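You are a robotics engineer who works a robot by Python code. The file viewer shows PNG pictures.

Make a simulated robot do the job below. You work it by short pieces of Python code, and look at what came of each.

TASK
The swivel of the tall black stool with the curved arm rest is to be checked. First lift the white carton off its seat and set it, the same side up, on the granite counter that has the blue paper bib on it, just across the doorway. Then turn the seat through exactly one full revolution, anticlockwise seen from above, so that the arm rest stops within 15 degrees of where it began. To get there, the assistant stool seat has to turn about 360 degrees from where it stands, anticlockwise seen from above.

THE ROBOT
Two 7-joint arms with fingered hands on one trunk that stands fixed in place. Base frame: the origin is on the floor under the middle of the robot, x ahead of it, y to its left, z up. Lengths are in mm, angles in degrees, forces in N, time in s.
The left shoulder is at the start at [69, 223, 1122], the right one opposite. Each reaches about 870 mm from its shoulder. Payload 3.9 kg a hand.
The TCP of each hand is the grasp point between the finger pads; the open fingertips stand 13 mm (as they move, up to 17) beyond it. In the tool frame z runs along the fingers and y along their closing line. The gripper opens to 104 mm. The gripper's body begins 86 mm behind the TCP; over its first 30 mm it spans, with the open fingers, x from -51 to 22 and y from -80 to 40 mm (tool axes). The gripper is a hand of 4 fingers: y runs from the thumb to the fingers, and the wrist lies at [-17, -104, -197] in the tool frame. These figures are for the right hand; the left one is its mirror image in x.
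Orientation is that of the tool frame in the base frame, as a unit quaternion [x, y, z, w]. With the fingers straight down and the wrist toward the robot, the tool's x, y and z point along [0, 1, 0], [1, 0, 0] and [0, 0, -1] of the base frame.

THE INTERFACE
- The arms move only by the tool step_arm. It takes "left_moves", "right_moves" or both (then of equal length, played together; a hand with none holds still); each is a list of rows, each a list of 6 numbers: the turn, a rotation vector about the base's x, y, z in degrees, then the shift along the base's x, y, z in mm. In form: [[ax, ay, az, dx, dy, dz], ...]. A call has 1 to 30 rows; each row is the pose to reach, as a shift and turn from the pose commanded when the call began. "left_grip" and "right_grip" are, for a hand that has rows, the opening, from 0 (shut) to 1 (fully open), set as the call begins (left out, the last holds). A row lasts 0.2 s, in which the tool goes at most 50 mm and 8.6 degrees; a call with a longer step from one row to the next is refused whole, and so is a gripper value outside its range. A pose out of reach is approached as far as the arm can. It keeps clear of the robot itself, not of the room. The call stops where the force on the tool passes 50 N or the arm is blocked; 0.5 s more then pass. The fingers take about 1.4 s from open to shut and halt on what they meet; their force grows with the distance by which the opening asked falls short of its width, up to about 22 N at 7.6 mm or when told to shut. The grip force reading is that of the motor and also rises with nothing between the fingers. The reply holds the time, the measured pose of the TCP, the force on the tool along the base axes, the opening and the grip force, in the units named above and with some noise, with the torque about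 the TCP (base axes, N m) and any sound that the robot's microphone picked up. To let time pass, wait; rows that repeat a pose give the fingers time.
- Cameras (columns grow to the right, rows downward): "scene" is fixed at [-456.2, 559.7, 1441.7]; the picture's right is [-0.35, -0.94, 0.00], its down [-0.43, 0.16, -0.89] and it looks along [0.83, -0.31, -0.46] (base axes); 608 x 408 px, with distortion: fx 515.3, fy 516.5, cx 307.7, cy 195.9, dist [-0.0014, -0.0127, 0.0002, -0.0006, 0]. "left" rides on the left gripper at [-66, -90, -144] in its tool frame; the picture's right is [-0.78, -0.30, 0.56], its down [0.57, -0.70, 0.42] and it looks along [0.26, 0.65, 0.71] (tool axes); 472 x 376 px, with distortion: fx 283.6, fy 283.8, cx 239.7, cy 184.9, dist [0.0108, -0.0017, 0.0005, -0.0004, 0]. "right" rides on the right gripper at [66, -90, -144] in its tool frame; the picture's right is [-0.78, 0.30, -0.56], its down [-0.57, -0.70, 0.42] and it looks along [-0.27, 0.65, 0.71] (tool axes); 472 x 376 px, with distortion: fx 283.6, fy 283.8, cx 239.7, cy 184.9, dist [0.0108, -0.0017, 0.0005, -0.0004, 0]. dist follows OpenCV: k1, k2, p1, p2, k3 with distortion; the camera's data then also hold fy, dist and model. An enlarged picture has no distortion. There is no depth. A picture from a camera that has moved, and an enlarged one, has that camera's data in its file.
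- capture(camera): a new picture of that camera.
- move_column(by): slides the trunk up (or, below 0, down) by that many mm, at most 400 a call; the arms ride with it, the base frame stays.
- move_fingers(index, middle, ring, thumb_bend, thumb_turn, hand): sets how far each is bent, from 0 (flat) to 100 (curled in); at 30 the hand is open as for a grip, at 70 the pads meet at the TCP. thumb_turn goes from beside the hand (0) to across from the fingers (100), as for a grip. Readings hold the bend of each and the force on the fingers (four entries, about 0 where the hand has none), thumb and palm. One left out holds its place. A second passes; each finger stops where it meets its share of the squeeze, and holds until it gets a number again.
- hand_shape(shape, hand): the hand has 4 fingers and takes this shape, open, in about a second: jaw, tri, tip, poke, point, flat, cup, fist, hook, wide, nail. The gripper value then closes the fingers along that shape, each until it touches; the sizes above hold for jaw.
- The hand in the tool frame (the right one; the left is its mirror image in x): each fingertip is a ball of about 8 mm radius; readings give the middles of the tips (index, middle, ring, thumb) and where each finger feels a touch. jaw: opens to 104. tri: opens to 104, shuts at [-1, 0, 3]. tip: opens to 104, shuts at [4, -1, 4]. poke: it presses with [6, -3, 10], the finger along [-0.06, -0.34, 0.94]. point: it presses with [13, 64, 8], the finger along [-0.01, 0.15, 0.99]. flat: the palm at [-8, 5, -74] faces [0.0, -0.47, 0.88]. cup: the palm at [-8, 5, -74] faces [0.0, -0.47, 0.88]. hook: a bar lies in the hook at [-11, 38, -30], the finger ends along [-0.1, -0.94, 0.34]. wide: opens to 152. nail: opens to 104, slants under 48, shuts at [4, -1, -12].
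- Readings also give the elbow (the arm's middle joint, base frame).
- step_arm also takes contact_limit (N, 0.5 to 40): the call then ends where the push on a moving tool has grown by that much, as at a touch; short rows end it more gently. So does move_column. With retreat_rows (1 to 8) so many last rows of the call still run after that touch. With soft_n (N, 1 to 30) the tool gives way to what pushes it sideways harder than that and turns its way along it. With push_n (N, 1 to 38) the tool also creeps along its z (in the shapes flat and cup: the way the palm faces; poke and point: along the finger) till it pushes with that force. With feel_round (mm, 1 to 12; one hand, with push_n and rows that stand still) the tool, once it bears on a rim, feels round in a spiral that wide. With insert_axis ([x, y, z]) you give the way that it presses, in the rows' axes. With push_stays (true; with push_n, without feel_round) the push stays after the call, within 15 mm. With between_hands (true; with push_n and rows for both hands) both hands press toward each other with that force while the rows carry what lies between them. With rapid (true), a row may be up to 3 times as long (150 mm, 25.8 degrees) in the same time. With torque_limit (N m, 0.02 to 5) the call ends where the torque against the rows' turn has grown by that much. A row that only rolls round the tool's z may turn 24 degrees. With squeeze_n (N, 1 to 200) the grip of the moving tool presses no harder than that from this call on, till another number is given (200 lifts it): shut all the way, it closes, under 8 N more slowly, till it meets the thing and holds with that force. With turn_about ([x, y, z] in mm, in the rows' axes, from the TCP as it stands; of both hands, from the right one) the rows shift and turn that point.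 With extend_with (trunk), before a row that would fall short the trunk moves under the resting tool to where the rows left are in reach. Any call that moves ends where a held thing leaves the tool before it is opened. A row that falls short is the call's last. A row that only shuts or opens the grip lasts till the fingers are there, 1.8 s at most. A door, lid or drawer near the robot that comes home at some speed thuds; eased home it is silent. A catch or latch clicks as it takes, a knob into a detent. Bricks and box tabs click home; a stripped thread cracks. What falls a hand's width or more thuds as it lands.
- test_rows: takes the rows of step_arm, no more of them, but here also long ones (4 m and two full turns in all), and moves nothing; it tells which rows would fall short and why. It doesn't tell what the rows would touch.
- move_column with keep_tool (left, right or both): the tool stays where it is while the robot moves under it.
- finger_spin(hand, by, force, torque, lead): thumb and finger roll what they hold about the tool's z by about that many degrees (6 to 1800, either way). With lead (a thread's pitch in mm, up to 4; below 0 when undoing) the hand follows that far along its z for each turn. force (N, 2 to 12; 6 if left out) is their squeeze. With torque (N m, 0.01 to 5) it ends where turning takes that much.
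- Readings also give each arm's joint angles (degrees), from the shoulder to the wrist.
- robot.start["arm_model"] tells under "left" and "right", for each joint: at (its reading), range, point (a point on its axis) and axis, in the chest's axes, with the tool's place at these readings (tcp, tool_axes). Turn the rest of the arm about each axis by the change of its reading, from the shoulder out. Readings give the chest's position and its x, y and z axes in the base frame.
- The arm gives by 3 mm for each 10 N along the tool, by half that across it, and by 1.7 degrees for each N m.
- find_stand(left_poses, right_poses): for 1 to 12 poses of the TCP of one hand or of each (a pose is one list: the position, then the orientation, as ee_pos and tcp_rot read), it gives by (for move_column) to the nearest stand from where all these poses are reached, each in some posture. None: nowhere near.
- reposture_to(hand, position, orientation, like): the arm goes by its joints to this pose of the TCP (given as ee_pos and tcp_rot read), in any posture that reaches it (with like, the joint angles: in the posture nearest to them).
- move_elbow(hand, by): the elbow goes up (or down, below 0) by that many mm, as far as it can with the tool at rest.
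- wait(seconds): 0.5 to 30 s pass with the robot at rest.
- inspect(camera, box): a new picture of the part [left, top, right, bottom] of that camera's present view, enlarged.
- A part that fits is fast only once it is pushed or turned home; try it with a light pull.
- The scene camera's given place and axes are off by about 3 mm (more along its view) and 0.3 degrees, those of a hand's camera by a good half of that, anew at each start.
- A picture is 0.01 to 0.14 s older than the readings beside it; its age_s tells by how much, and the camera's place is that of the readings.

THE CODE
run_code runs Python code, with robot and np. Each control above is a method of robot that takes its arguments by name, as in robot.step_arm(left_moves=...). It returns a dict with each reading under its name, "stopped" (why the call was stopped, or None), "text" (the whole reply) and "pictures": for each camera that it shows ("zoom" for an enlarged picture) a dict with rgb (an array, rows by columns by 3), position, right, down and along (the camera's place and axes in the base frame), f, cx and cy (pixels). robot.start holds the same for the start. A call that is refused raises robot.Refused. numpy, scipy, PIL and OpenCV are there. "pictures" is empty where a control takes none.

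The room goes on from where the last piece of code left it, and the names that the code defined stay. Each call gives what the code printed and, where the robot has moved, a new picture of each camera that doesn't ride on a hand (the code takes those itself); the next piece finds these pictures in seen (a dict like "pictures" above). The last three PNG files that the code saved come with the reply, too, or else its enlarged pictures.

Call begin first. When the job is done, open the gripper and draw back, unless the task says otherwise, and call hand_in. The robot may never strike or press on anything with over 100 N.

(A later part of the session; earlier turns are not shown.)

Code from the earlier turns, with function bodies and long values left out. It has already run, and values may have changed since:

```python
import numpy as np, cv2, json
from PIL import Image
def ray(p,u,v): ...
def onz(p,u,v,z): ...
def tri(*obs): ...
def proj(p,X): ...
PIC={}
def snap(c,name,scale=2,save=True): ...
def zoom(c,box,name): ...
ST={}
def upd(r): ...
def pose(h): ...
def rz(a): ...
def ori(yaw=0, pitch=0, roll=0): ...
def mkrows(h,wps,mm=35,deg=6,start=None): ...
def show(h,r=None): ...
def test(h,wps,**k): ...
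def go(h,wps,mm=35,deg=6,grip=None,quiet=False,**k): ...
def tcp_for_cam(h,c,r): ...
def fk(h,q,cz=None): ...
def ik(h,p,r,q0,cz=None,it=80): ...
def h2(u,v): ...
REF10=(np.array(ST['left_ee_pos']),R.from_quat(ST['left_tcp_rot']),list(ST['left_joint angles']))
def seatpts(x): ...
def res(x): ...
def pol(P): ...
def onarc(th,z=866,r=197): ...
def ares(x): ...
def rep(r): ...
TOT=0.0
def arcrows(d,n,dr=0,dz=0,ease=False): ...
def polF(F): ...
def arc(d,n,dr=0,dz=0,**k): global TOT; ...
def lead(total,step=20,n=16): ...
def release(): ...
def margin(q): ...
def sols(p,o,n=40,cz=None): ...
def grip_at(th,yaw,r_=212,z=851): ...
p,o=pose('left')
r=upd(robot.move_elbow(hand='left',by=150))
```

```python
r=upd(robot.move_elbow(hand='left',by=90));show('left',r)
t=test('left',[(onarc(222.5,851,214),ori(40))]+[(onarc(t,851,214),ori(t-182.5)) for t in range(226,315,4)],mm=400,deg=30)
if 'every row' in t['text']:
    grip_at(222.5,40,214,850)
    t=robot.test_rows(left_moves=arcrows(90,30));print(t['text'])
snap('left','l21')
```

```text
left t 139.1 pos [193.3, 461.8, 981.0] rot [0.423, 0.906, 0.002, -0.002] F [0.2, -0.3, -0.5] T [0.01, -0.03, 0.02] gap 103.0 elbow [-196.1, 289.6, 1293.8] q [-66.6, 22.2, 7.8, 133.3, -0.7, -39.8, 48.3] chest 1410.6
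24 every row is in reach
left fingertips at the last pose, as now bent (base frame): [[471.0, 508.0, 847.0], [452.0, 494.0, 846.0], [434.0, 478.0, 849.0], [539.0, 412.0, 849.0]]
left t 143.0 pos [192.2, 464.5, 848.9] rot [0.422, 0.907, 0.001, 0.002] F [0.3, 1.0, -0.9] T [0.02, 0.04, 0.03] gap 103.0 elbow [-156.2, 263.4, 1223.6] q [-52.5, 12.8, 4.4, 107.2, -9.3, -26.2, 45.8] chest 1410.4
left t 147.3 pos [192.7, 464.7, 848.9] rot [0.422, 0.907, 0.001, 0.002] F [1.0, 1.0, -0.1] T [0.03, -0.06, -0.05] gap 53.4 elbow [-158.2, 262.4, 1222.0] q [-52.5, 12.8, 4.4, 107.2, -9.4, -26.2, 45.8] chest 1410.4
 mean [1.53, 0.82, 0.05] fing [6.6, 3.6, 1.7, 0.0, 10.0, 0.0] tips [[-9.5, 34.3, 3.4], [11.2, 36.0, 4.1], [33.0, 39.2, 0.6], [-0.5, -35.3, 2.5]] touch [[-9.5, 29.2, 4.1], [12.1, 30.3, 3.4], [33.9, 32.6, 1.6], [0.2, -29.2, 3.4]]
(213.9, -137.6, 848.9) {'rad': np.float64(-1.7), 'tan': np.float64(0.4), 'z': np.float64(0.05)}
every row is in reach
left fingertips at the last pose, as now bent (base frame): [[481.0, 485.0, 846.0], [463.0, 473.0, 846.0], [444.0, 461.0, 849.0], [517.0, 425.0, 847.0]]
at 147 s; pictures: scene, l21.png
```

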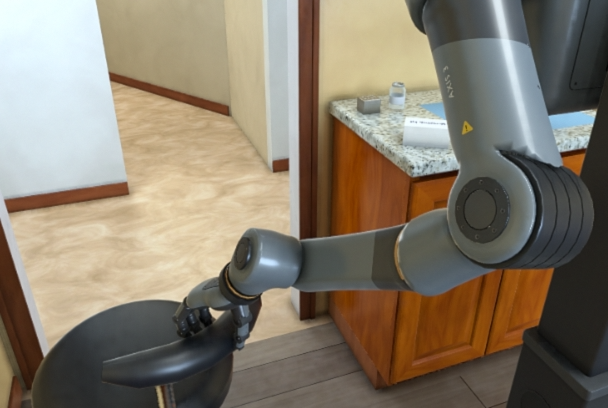

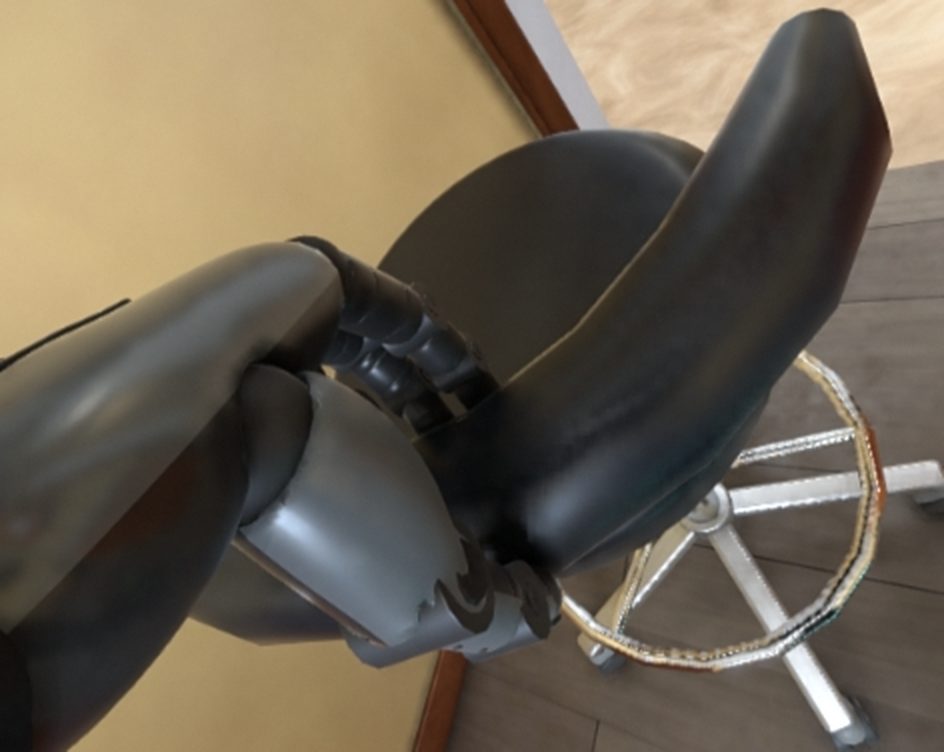

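```python
def lead(total,step=15,n=12):
    done=0;F=polF(ST.get('left_mean force',[0,0,0]))
    while done<total-0.01:
        d=min(step,total-done)
        t=robot.test_rows(left_moves=arcrows(d,n))
        if 'every row' not in t['text']: print(t['text']);break
        r=arc(d,n,dr=float(np.clip(0.3*F['rad'],-3,3)),dz=float(np.clip(0.2*F['z'],-2,2)),contact_limit=15)
        F=polF(r.get('left_mean force',ST['left_force']));done+=d
        if r['stopped'] or abs(F['rad'])>10 or abs(F['z'])>10 or ST['left_finger_gap']<45: print('halt');break
lead(45)
snap('left','l22')
```

```text
TOT 189.4 pol (212.3, -123.0, 851.0) {'rad': np.float64(-0.7), 'tan': np.float64(-1.0), 'z': np.float64(2.45)} T [0.02, 0.02, -0.04] fing [6.7, 3.5, 1.3, 0.0, 11.0, 0.0] gap 53.0 q [-46.4, 11.8, -2.9, 106.4, -28.5, -41.4, 73.3] elb [-131.2, 260.0, 1202.1] None None
TOT 204.6 pol (211.3, -107.3, 850.6) {'rad': np.float64(-1.4), 'tan': np.float64(-0.3), 'z': np.float64(-0.12)} T [0.01, -0.01, -0.06] fing [6.8, 3.6, 1.5, 0.0, 9.7, 0.0] gap 52.5 q [-35.9, 13.4, -9.5, 103.8, -31.9, -60.9, 90.4] elb [-85.2, 270.9, 1167.7] None None
TOT 219.3 pol (212.2, -92.7, 850.5) {'rad': np.float64(-0.8), 'tan': np.float64(-0.6), 'z': np.float64(0.3)} T [0.01, 0.03, -0.09] fing [6.4, 3.5, 1.3, 0.0, 10.6, 0.0] gap 52.6 q [-22.1, 13.0, -11.6, 96.5, -29.0, -76.9, 101.5] elb [-19.4, 277.5, 1139.2] None None
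at 157 s; pictures: scene, l22.png
```

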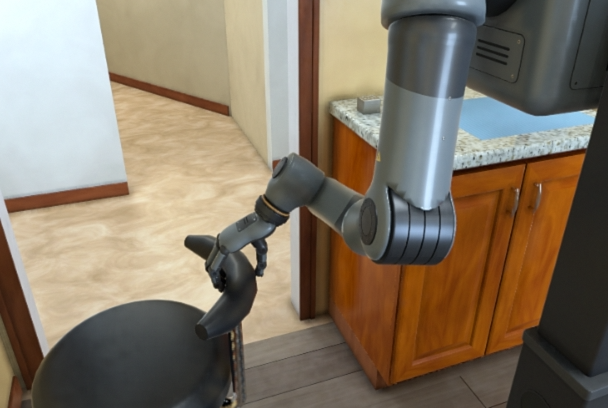

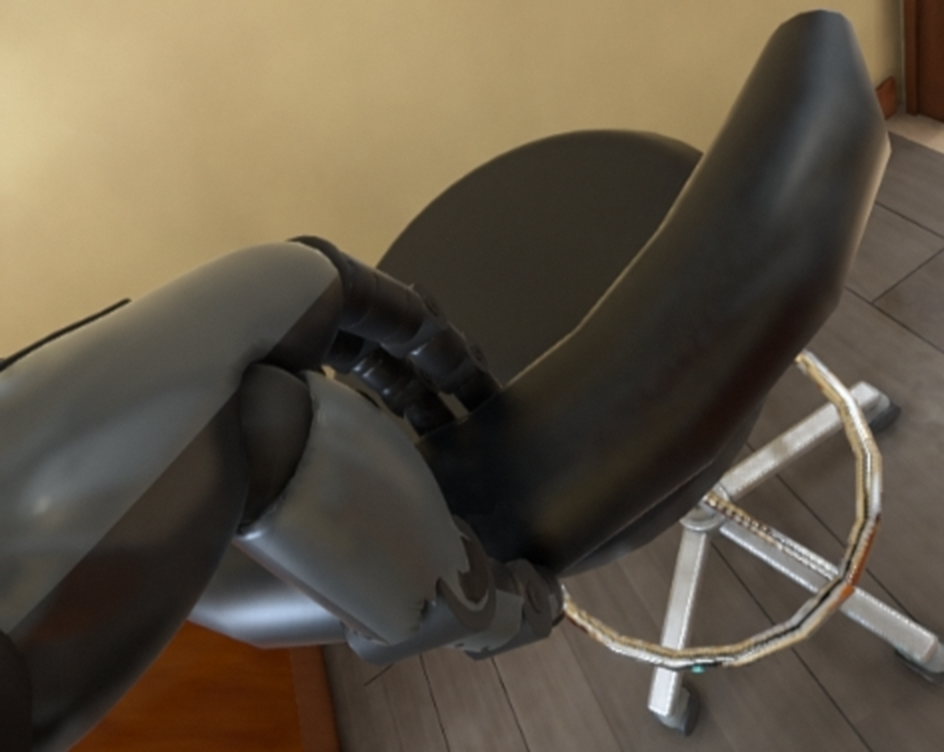

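```python
lead(45)
snap('left','l23')
```

```text
TOT 234.7 pol (211.9, -77.5, 851.0) {'rad': np.float64(-0.2), 'tan': np.float64(-0.5), 'z': np.float64(-1.26)} T [0.01, 0.02, -0.03] fing [5.7, 3.2, 1.7, 0.1, 10.5, 0.0] gap 52.6 q [-7.3, 11.4, -9.3, 84.3, -25.0, -87.6, 111.1] elb [59.2, 276.3, 1124.9] None None
TOT 249.4 pol (211.5, -62.6, 850.4) {'rad': np.float64(-0.2), 'tan': np.float64(-0.2), 'z': np.float64(-0.16)} T [-0.04, -0.02, -0.11] fing [6.0, 3.2, 1.8, 0.0, 11.0, 0.1] gap 52.2 q [8.1, 12.6, -6.7, 67.4, -18.2, -93.2, 121.8] elb [143.6, 278.2, 1137.8] None None
TOT 264.5 pol (210.6, -47.7, 851.2) {'rad': np.float64(0.5), 'tan': np.float64(-0.3), 'z': np.float64(1.2)} T [0.01, 0.04, -0.12] fing [5.6, 3.0, 1.6, 0.0, 11.2, 0.0] gap 52.2 q [26.6, 14.3, -1.7, 40.9, -12.4, -91.4, 131.5] elb [233.7, 278.0, 1176.4] None None
at 167 s; pictures: scene, l23.png
```

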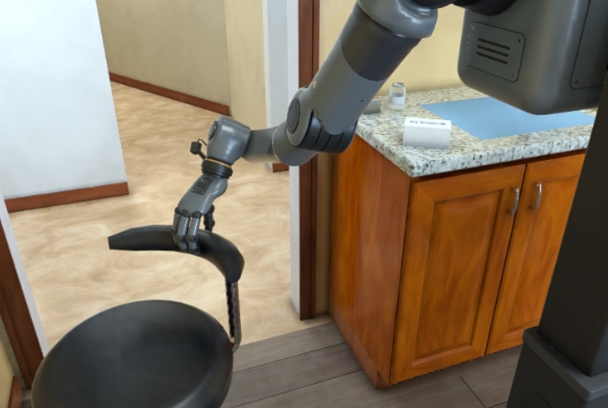

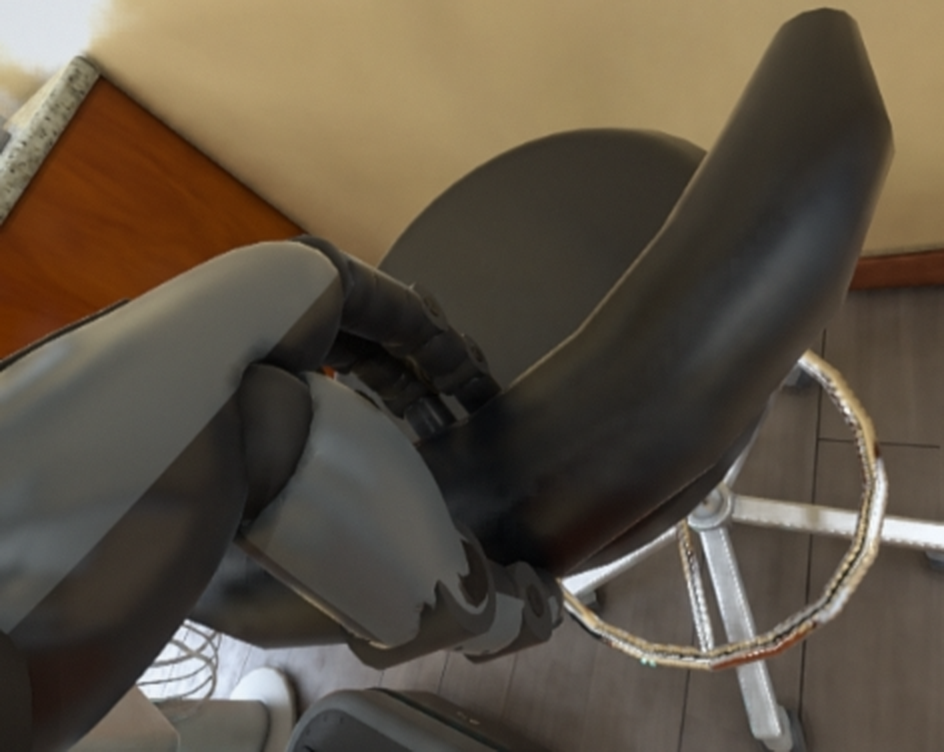

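```python
release()
go('left',[([520,450,1130],ori(70))],mm=30)
r=upd(robot.move_column(by=-110));show('left',r)
wl=[([520,450,1020],ori(10)),(onarc(-48,980,211),ori(-49))]
test('left',wl+[(onarc(-48,850,211),ori(-49))]+[(onarc(t,850,211),ori(t-1)) for t in range(-42,55,6)],mm=400,deg=20)
```

```text
left t 173.9 pos [492.7, 453.9, 849.7] rot [-0.34, 0.941, 0.001, -0.001] F [0.3, -0.6, -0.5] T [-0.02, 0.05, 0.03] gap 97.4 elbow [234.0, 280.0, 1175.3] q [26.9, 14.3, -1.7, 40.4, -12.4, -91.2, 131.7] chest 1412.0
left t 176.1 pos [491.9, 453.5, 980.0] rot [-0.34, 0.941, 0.0, -0.001] F [0.1, 0.6, 0.0] T [-0.01, 0.03, -0.03] gap 97.4 elbow [206.3, 296.4, 1162.1] q [20.5, 16.2, 1.9, 71.0, -15.3, -113.8, 121.6] chest 1409.4
left t 178.5 pos [519.7, 450.2, 1130.7] rot [0.175, 0.985, 0.003, 0.001] F [0.1, 0.3, -1.1] T [-0.03, -0.01, -0.01] gap 97.4 elbow [154.0, 372.8, 1176.5] q [10.6, 31.8, -1.7, 107.6, -3.7, -105.6, 71.0] chest 1410.6
left t 180.5 pos [519.7, 449.9, 1022.1] rot [0.174, 0.985, 0.004, 0.001] F [-0.2, 0.7, -1.2] T [0.02, -0.02, 0.04] gap 97.4 elbow [154.9, 372.2, 1068.1] q [10.7, 32.5, -2.1, 107.6, -3.0, -105.7, 71.8] chest 1302.4
24 every row is in reach
left fingertips at the last pose, as now bent (base frame): [[520.0, 820.0, 846.0], [502.0, 835.0, 845.0], [482.0, 849.0, 848.0], [439.0, 732.0, 848.0]]
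at 181 s; pictures: scene
```

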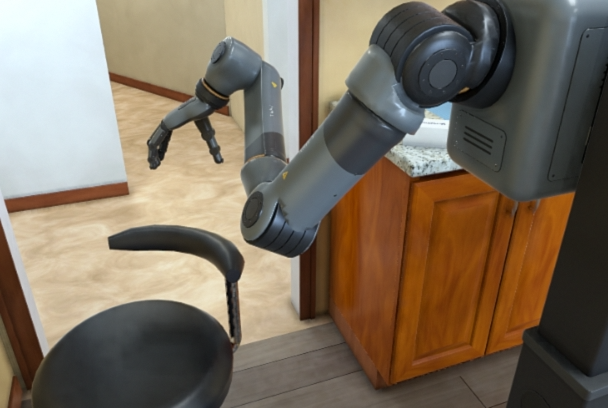

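```python
r=upd(robot.move_elbow(hand='left',by=120));show('left',r)
go('left',wl,mm=30,deg=6,grip=1)
print(ST['left_bend'],ST['left_fingertips'])
test('left',[(onarc(-48,850,211),ori(-49))]+[(onarc(t,850,211),ori(t-1)) for t in range(-44,55,4)],mm=400,deg=20)
snap('left','l24')
```

```text
left t 184.2 pos [520.0, 450.8, 1021.2] rot [0.173, 0.985, 0.001, 0.001] F [0.5, 0.3, 0.6] T [0.02, 0.04, 0.01] gap 97.4 elbow [143.4, 476.4, 1180.2] q [11.5, 65.0, -20.3, 113.3, 28.0, -99.7, 99.1] chest 1300.8
left t 189.0 pos [490.9, 451.3, 979.4] rot [0.937, 0.35, 0.0, 0.001] F [-0.5, -0.1, -0.3] T [0.03, 0.0, 0.01] gap 97.4 elbow [89.8, 506.7, 1234.6] q [-3.4, 77.0, -2.8, 98.5, 103.6, -59.4, -49.6] chest 1304.3
[30.0, 30.0, 30.0, 35.0, 98.0] [[-12.4, 59.0, 2.7], [11.1, 59.6, 4.2], [34.7, 59.3, -0.3], [0.7, -59.6, 0.6]]
26 every row is in reach
left fingertips at the last pose, as now bent (base frame): [[528.0, 814.0, 847.0], [510.0, 830.0, 846.0], [491.0, 844.0, 850.0], [443.0, 729.0, 849.0]]
at 189 s; pictures: scene, l24.png
```

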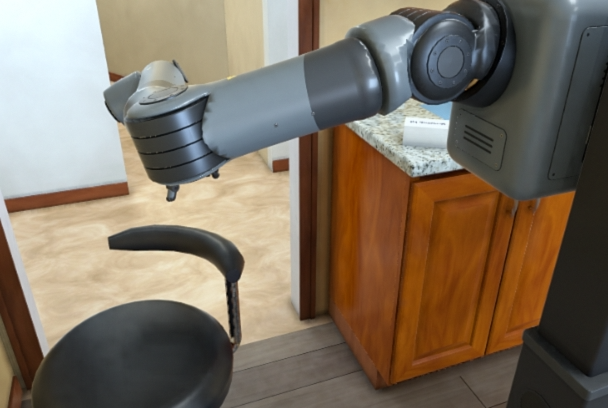

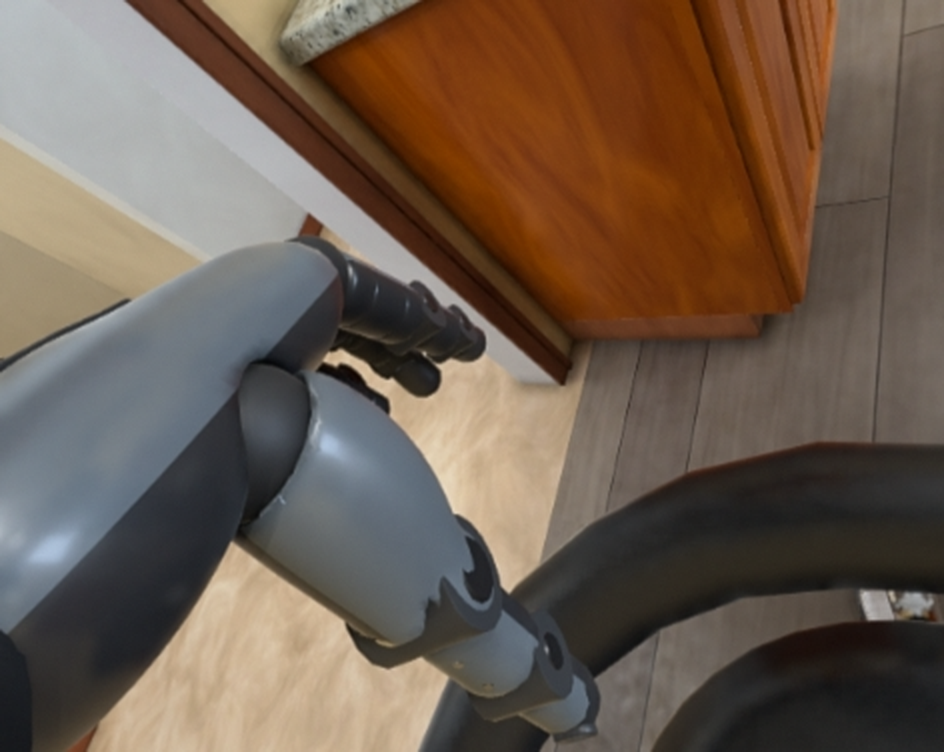

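```python
if grip_at(-48,-49,211,850):
    lead(75)
snap('left','l25');zoom('scene',[0,200,300,408],'szA')
```

```text
left t 195.6 pos [491.8, 453.0, 849.1] rot [0.936, 0.351, -0.004, -0.002] F [0.4, 0.1, -0.2] T [-0.02, 0.05, 0.02] gap 97.4 elbow [113.2, 476.8, 1167.4] q [3.8, 63.5, -15.6, 83.9, 96.6, -54.6, -60.2] chest 1302.2
left t 199.8 pos [491.8, 452.9, 849.3] rot [0.936, 0.351, -0.003, -0.002] F [1.3, -0.5, 0.3] T [-0.01, -0.01, -0.06] gap 51.9 elbow [113.2, 476.8, 1167.4] q [3.8, 63.5, -15.6, 83.9, 96.6, -54.6, -60.3] chest 1302.2
 mean [0.75, -0.49, 0.11] fing [5.9, 4.4, 1.7, 0.0, 11.2, 0.1] tips [[-9.7, 34.0, 3.9], [11.0, 36.0, 4.6], [32.5, 32.8, 0.0], [0.4, -33.9, 2.6]] touch [[-8.7, 29.1, 4.0], [10.6, 30.6, 3.3], [32.4, 27.1, 1.8], [-0.8, -27.0, 3.7]]
(210.5, -47.9, 849.3) {'rad': np.float64(0.9), 'tan': np.float64(0.2), 'z': np.float64(0.11)}
TOT 279.1 pol (212.3, -32.8, 851.1) {'rad': np.float64(1.0), 'tan': np.float64(-0.2), 'z': np.float64(-0.26)} T [-0.03, -0.01, -0.08] fing [6.1, 4.1, 1.3, 0.1, 10.7, 0.0] gap 52.1 q [8.7, 61.7, -16.6, 75.9, 91.9, -49.9, -49.6] elb [134.6, 469.2, 1164.4] None None
TOT 294.2 pol (211.9, -17.9, 850.3) {'rad': np.float64(1.4), 'tan': np.float64(-0.3), 'z': np.float64(-0.66)} T [0.01, -0.05, -0.07] fing [6.4, 3.8, 1.1, 0.0, 10.6, 0.0] gap 52.2 q [13.5, 60.0, -17.5, 66.6, 86.9, -45.7, -39.2] elb [152.2, 466.6, 1161.5] None None
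TOT 309.0 pol (213.0, -2.8, 849.3) {'rad': np.float64(0.1), 'tan': np.float64(0.3), 'z': np.float64(-2.11)} T [-0.01, 0.01, -0.11] fing [5.9, 3.7, 1.1, 0.0, 10.9, 0.1] gap 52.1 q [18.2, 59.9, -20.5, 57.4, 83.3, -41.1, -28.0] elb [170.3, 462.0, 1168.6] None None
TOT 324.1 pol (212.6, 12.4, 850.4) {'rad': np.float64(0.3), 'tan': np.float64(-0.4), 'z': np.float64(-0.17)} T [0.02, 0.07, -0.01] fing [5.9, 4.2, 1.5, 0.0, 10.8, 0.0] gap 52.0 q [21.5, 58.8, -21.5, 48.4, 77.2, -37.3, -15.8] elb [185.1, 455.2, 1167.4] None None
TOT 339.1 pol (211.5, 27.3, 850.9) {'rad': np.float64(0.7), 'tan': np.float64(-0.6), 'z': np.float64(2.51)} T [0.04, 0.0, -0.1] fing [6.4, 4.7, 0.7, 0.0, 11.0, 0.1] gap 51.6 q [24.4, 57.9, -22.6, 39.4, 70.6, -34.5, -2.7] elb [199.6, 454.0, 1170.4] None None
szA (410, 608, 3)
at 216 s; pictures: scene, l25.png, szA.png
```

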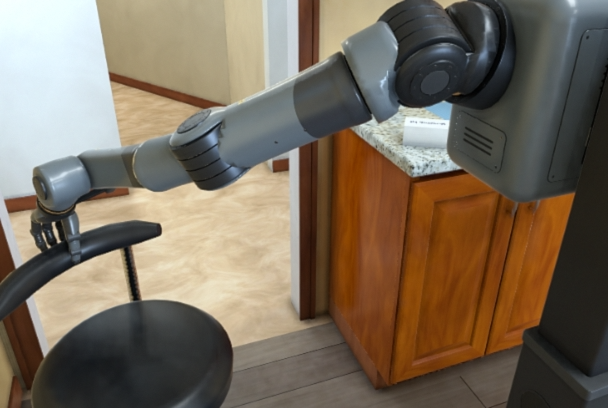

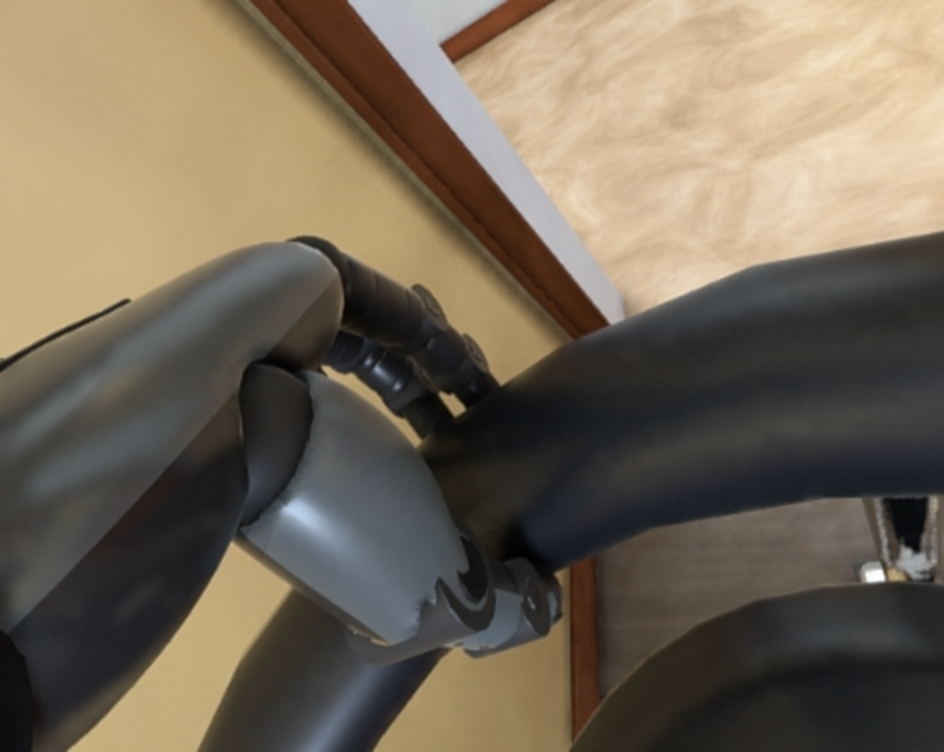

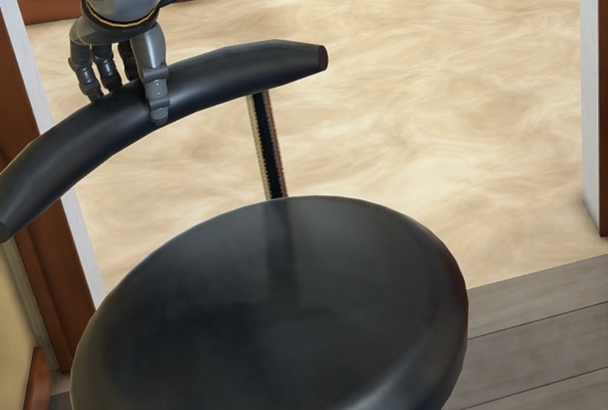

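```python
a0=pol(onz(PIC['sz_empty'],259,61,869));a1=pol(onz(PIC['szA'],323,58,869));print(a0,a1,a0[1]-a1[1],360-TOT)
rem=0.5*(a0[1]-a1[1]+360-TOT)
if 15<rem<26: lead(rem,step=26,n=18)
zoom('scene',[0,200,300,408],'szB')
Image.fromarray(((PIC['szB']['rgb'].astype(float)+PIC['sz_empty']['rgb'])/2).astype(np.uint8)).save('blend.png')
```

```text
(211.9, -4.1, 869.0) (209.9, -22.7, 869.0) 18.6 20.901976603778337
TOT 359.1 pol (212.7, 46.8, 849.7) {'rad': np.float64(-0.6), 'tan': np.float64(0.0), 'z': np.float64(-0.23)} T [0.0, 0.0, -0.15] fing [5.5, 4.6, 0.9, 0.0, 10.9, 0.1] gap 51.9 q [23.6, 58.1, -23.1, 33.8, 57.9, -33.0, 21.5] elb [192.7, 452.8, 1169.4] None None
szB (410, 608, 3)
at 221 s; pictures: scene, szB.png, blend.png
```

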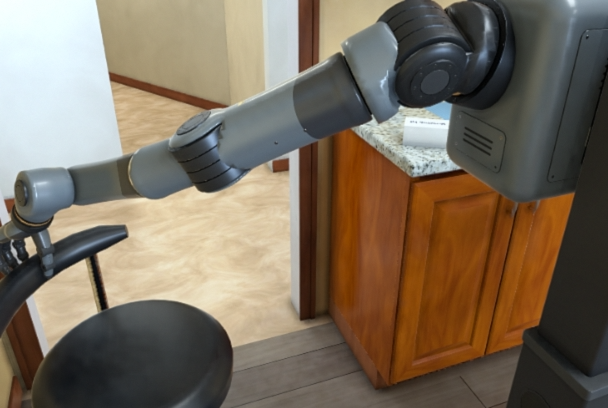

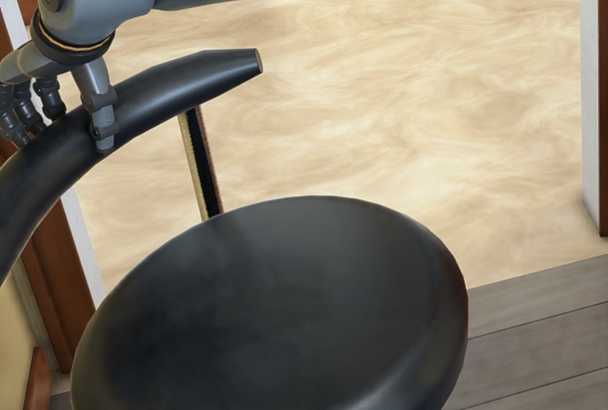

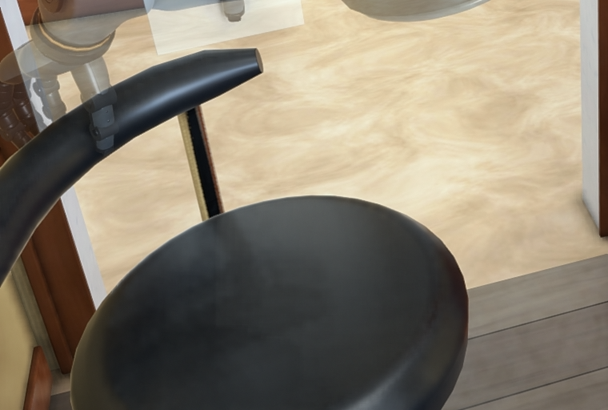

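```python
release()
go('left',[([540,600,1080],ori(60))],mm=35)
wl=[(REF10[0],REF10[1])]
t=test('left',wl)
if 'every row' in t['text']: go('left',wl)
r=upd(robot.wait(seconds=2))
zoom('left',[180,100,440,376],'lzE');zoom('scene',[0,200,300,408],'szE');zoom('scene',[320,60,480,190],'czE')
a=np.hstack([PIC['lz10']['rgb'],PIC['lzE']['rgb']]);Image.fromarray(a).save('base_cmp.png')
Image.fromarray(((PIC['szE']['rgb'].astype(float)+PIC['sz_empty']['rgb'])/2).astype(np.uint8)).save('blend.png')
Image.fromarray(PIC['czE']['rgb']).save('counter.png')
```

```text
left t 224.1 pos [496.4, 764.2, 849.5] rot [0.376, 0.926, -0.001, 0.0] F [-0.3, 0.5, -0.7] T [0.0, 0.02, -0.03] gap 100.6 elbow [192.7, 452.8, 1169.4] q [23.7, 58.0, -23.1, 33.7, 57.8, -32.9, 21.7] chest 1299.6
left t 226.1 pos [495.5, 764.2, 980.2] rot [0.375, 0.927, 0.0, 0.0] F [-0.4, -0.7, 0.4] T [0.02, -0.01, 0.02] gap 100.6 elbow [126.1, 497.0, 1226.3] q [9.2, 75.2, -14.4, 62.3, 59.1, -46.3, 34.8] chest 1301.7
left t 227.9 pos [539.3, 602.0, 1078.9] rot [0.261, 0.965, -0.003, 0.0] F [-0.2, -0.6, 0.0] T [0.04, 0.04, -0.01] gap 100.6 elbow [121.7, 508.1, 1260.8] q [8.5, 81.5, -11.5, 96.7, 46.1, -76.5, 75.6] chest 1302.9
8 every row is in reach
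left fingertips at the last pose, as now bent (base frame): [[568.0, 410.0, 1098.0], [545.0, 409.0, 1096.0], [521.0, 407.0, 1099.0], [567.0, 290.0, 1099.0]]
left t 230.8 pos [561.4, 349.5, 1099.7] rot [-0.042, 0.999, 0.001, 0.0] F [0.6, -0.6, 0.7] T [-0.02, 0.0, 0.01] gap 100.6 elbow [266.2, 448.0, 1302.0] q [62.1, 70.1, -63.0, 107.4, 63.9, -115.3, 140.3] chest 1302.5
lzE (376, 472, 3)
szE (410, 608, 3)
czE (410, 608, 3)
at 233 s; pictures: scene, base_cmp.png, blend.png, counter.png
```

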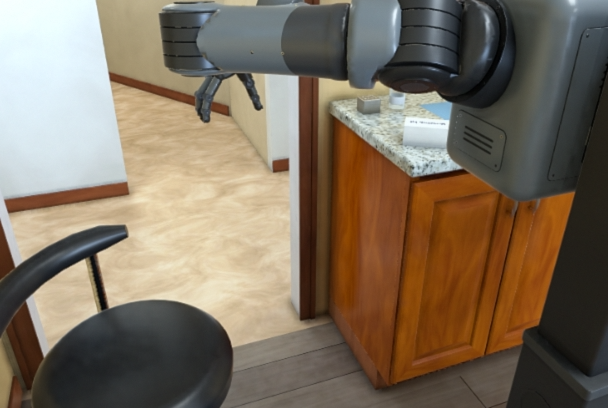

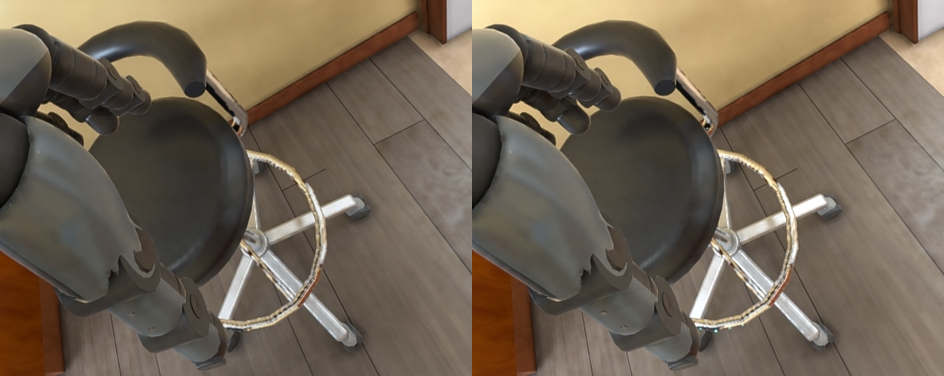

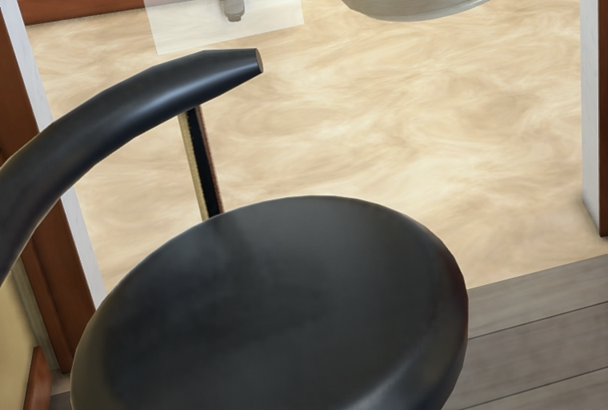

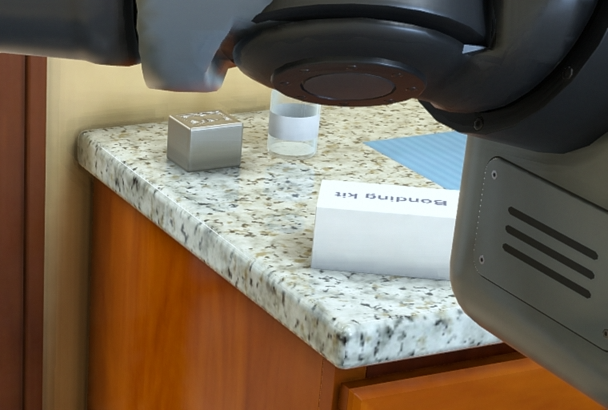

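Request:
hand_in()

```text
Handed in.
```

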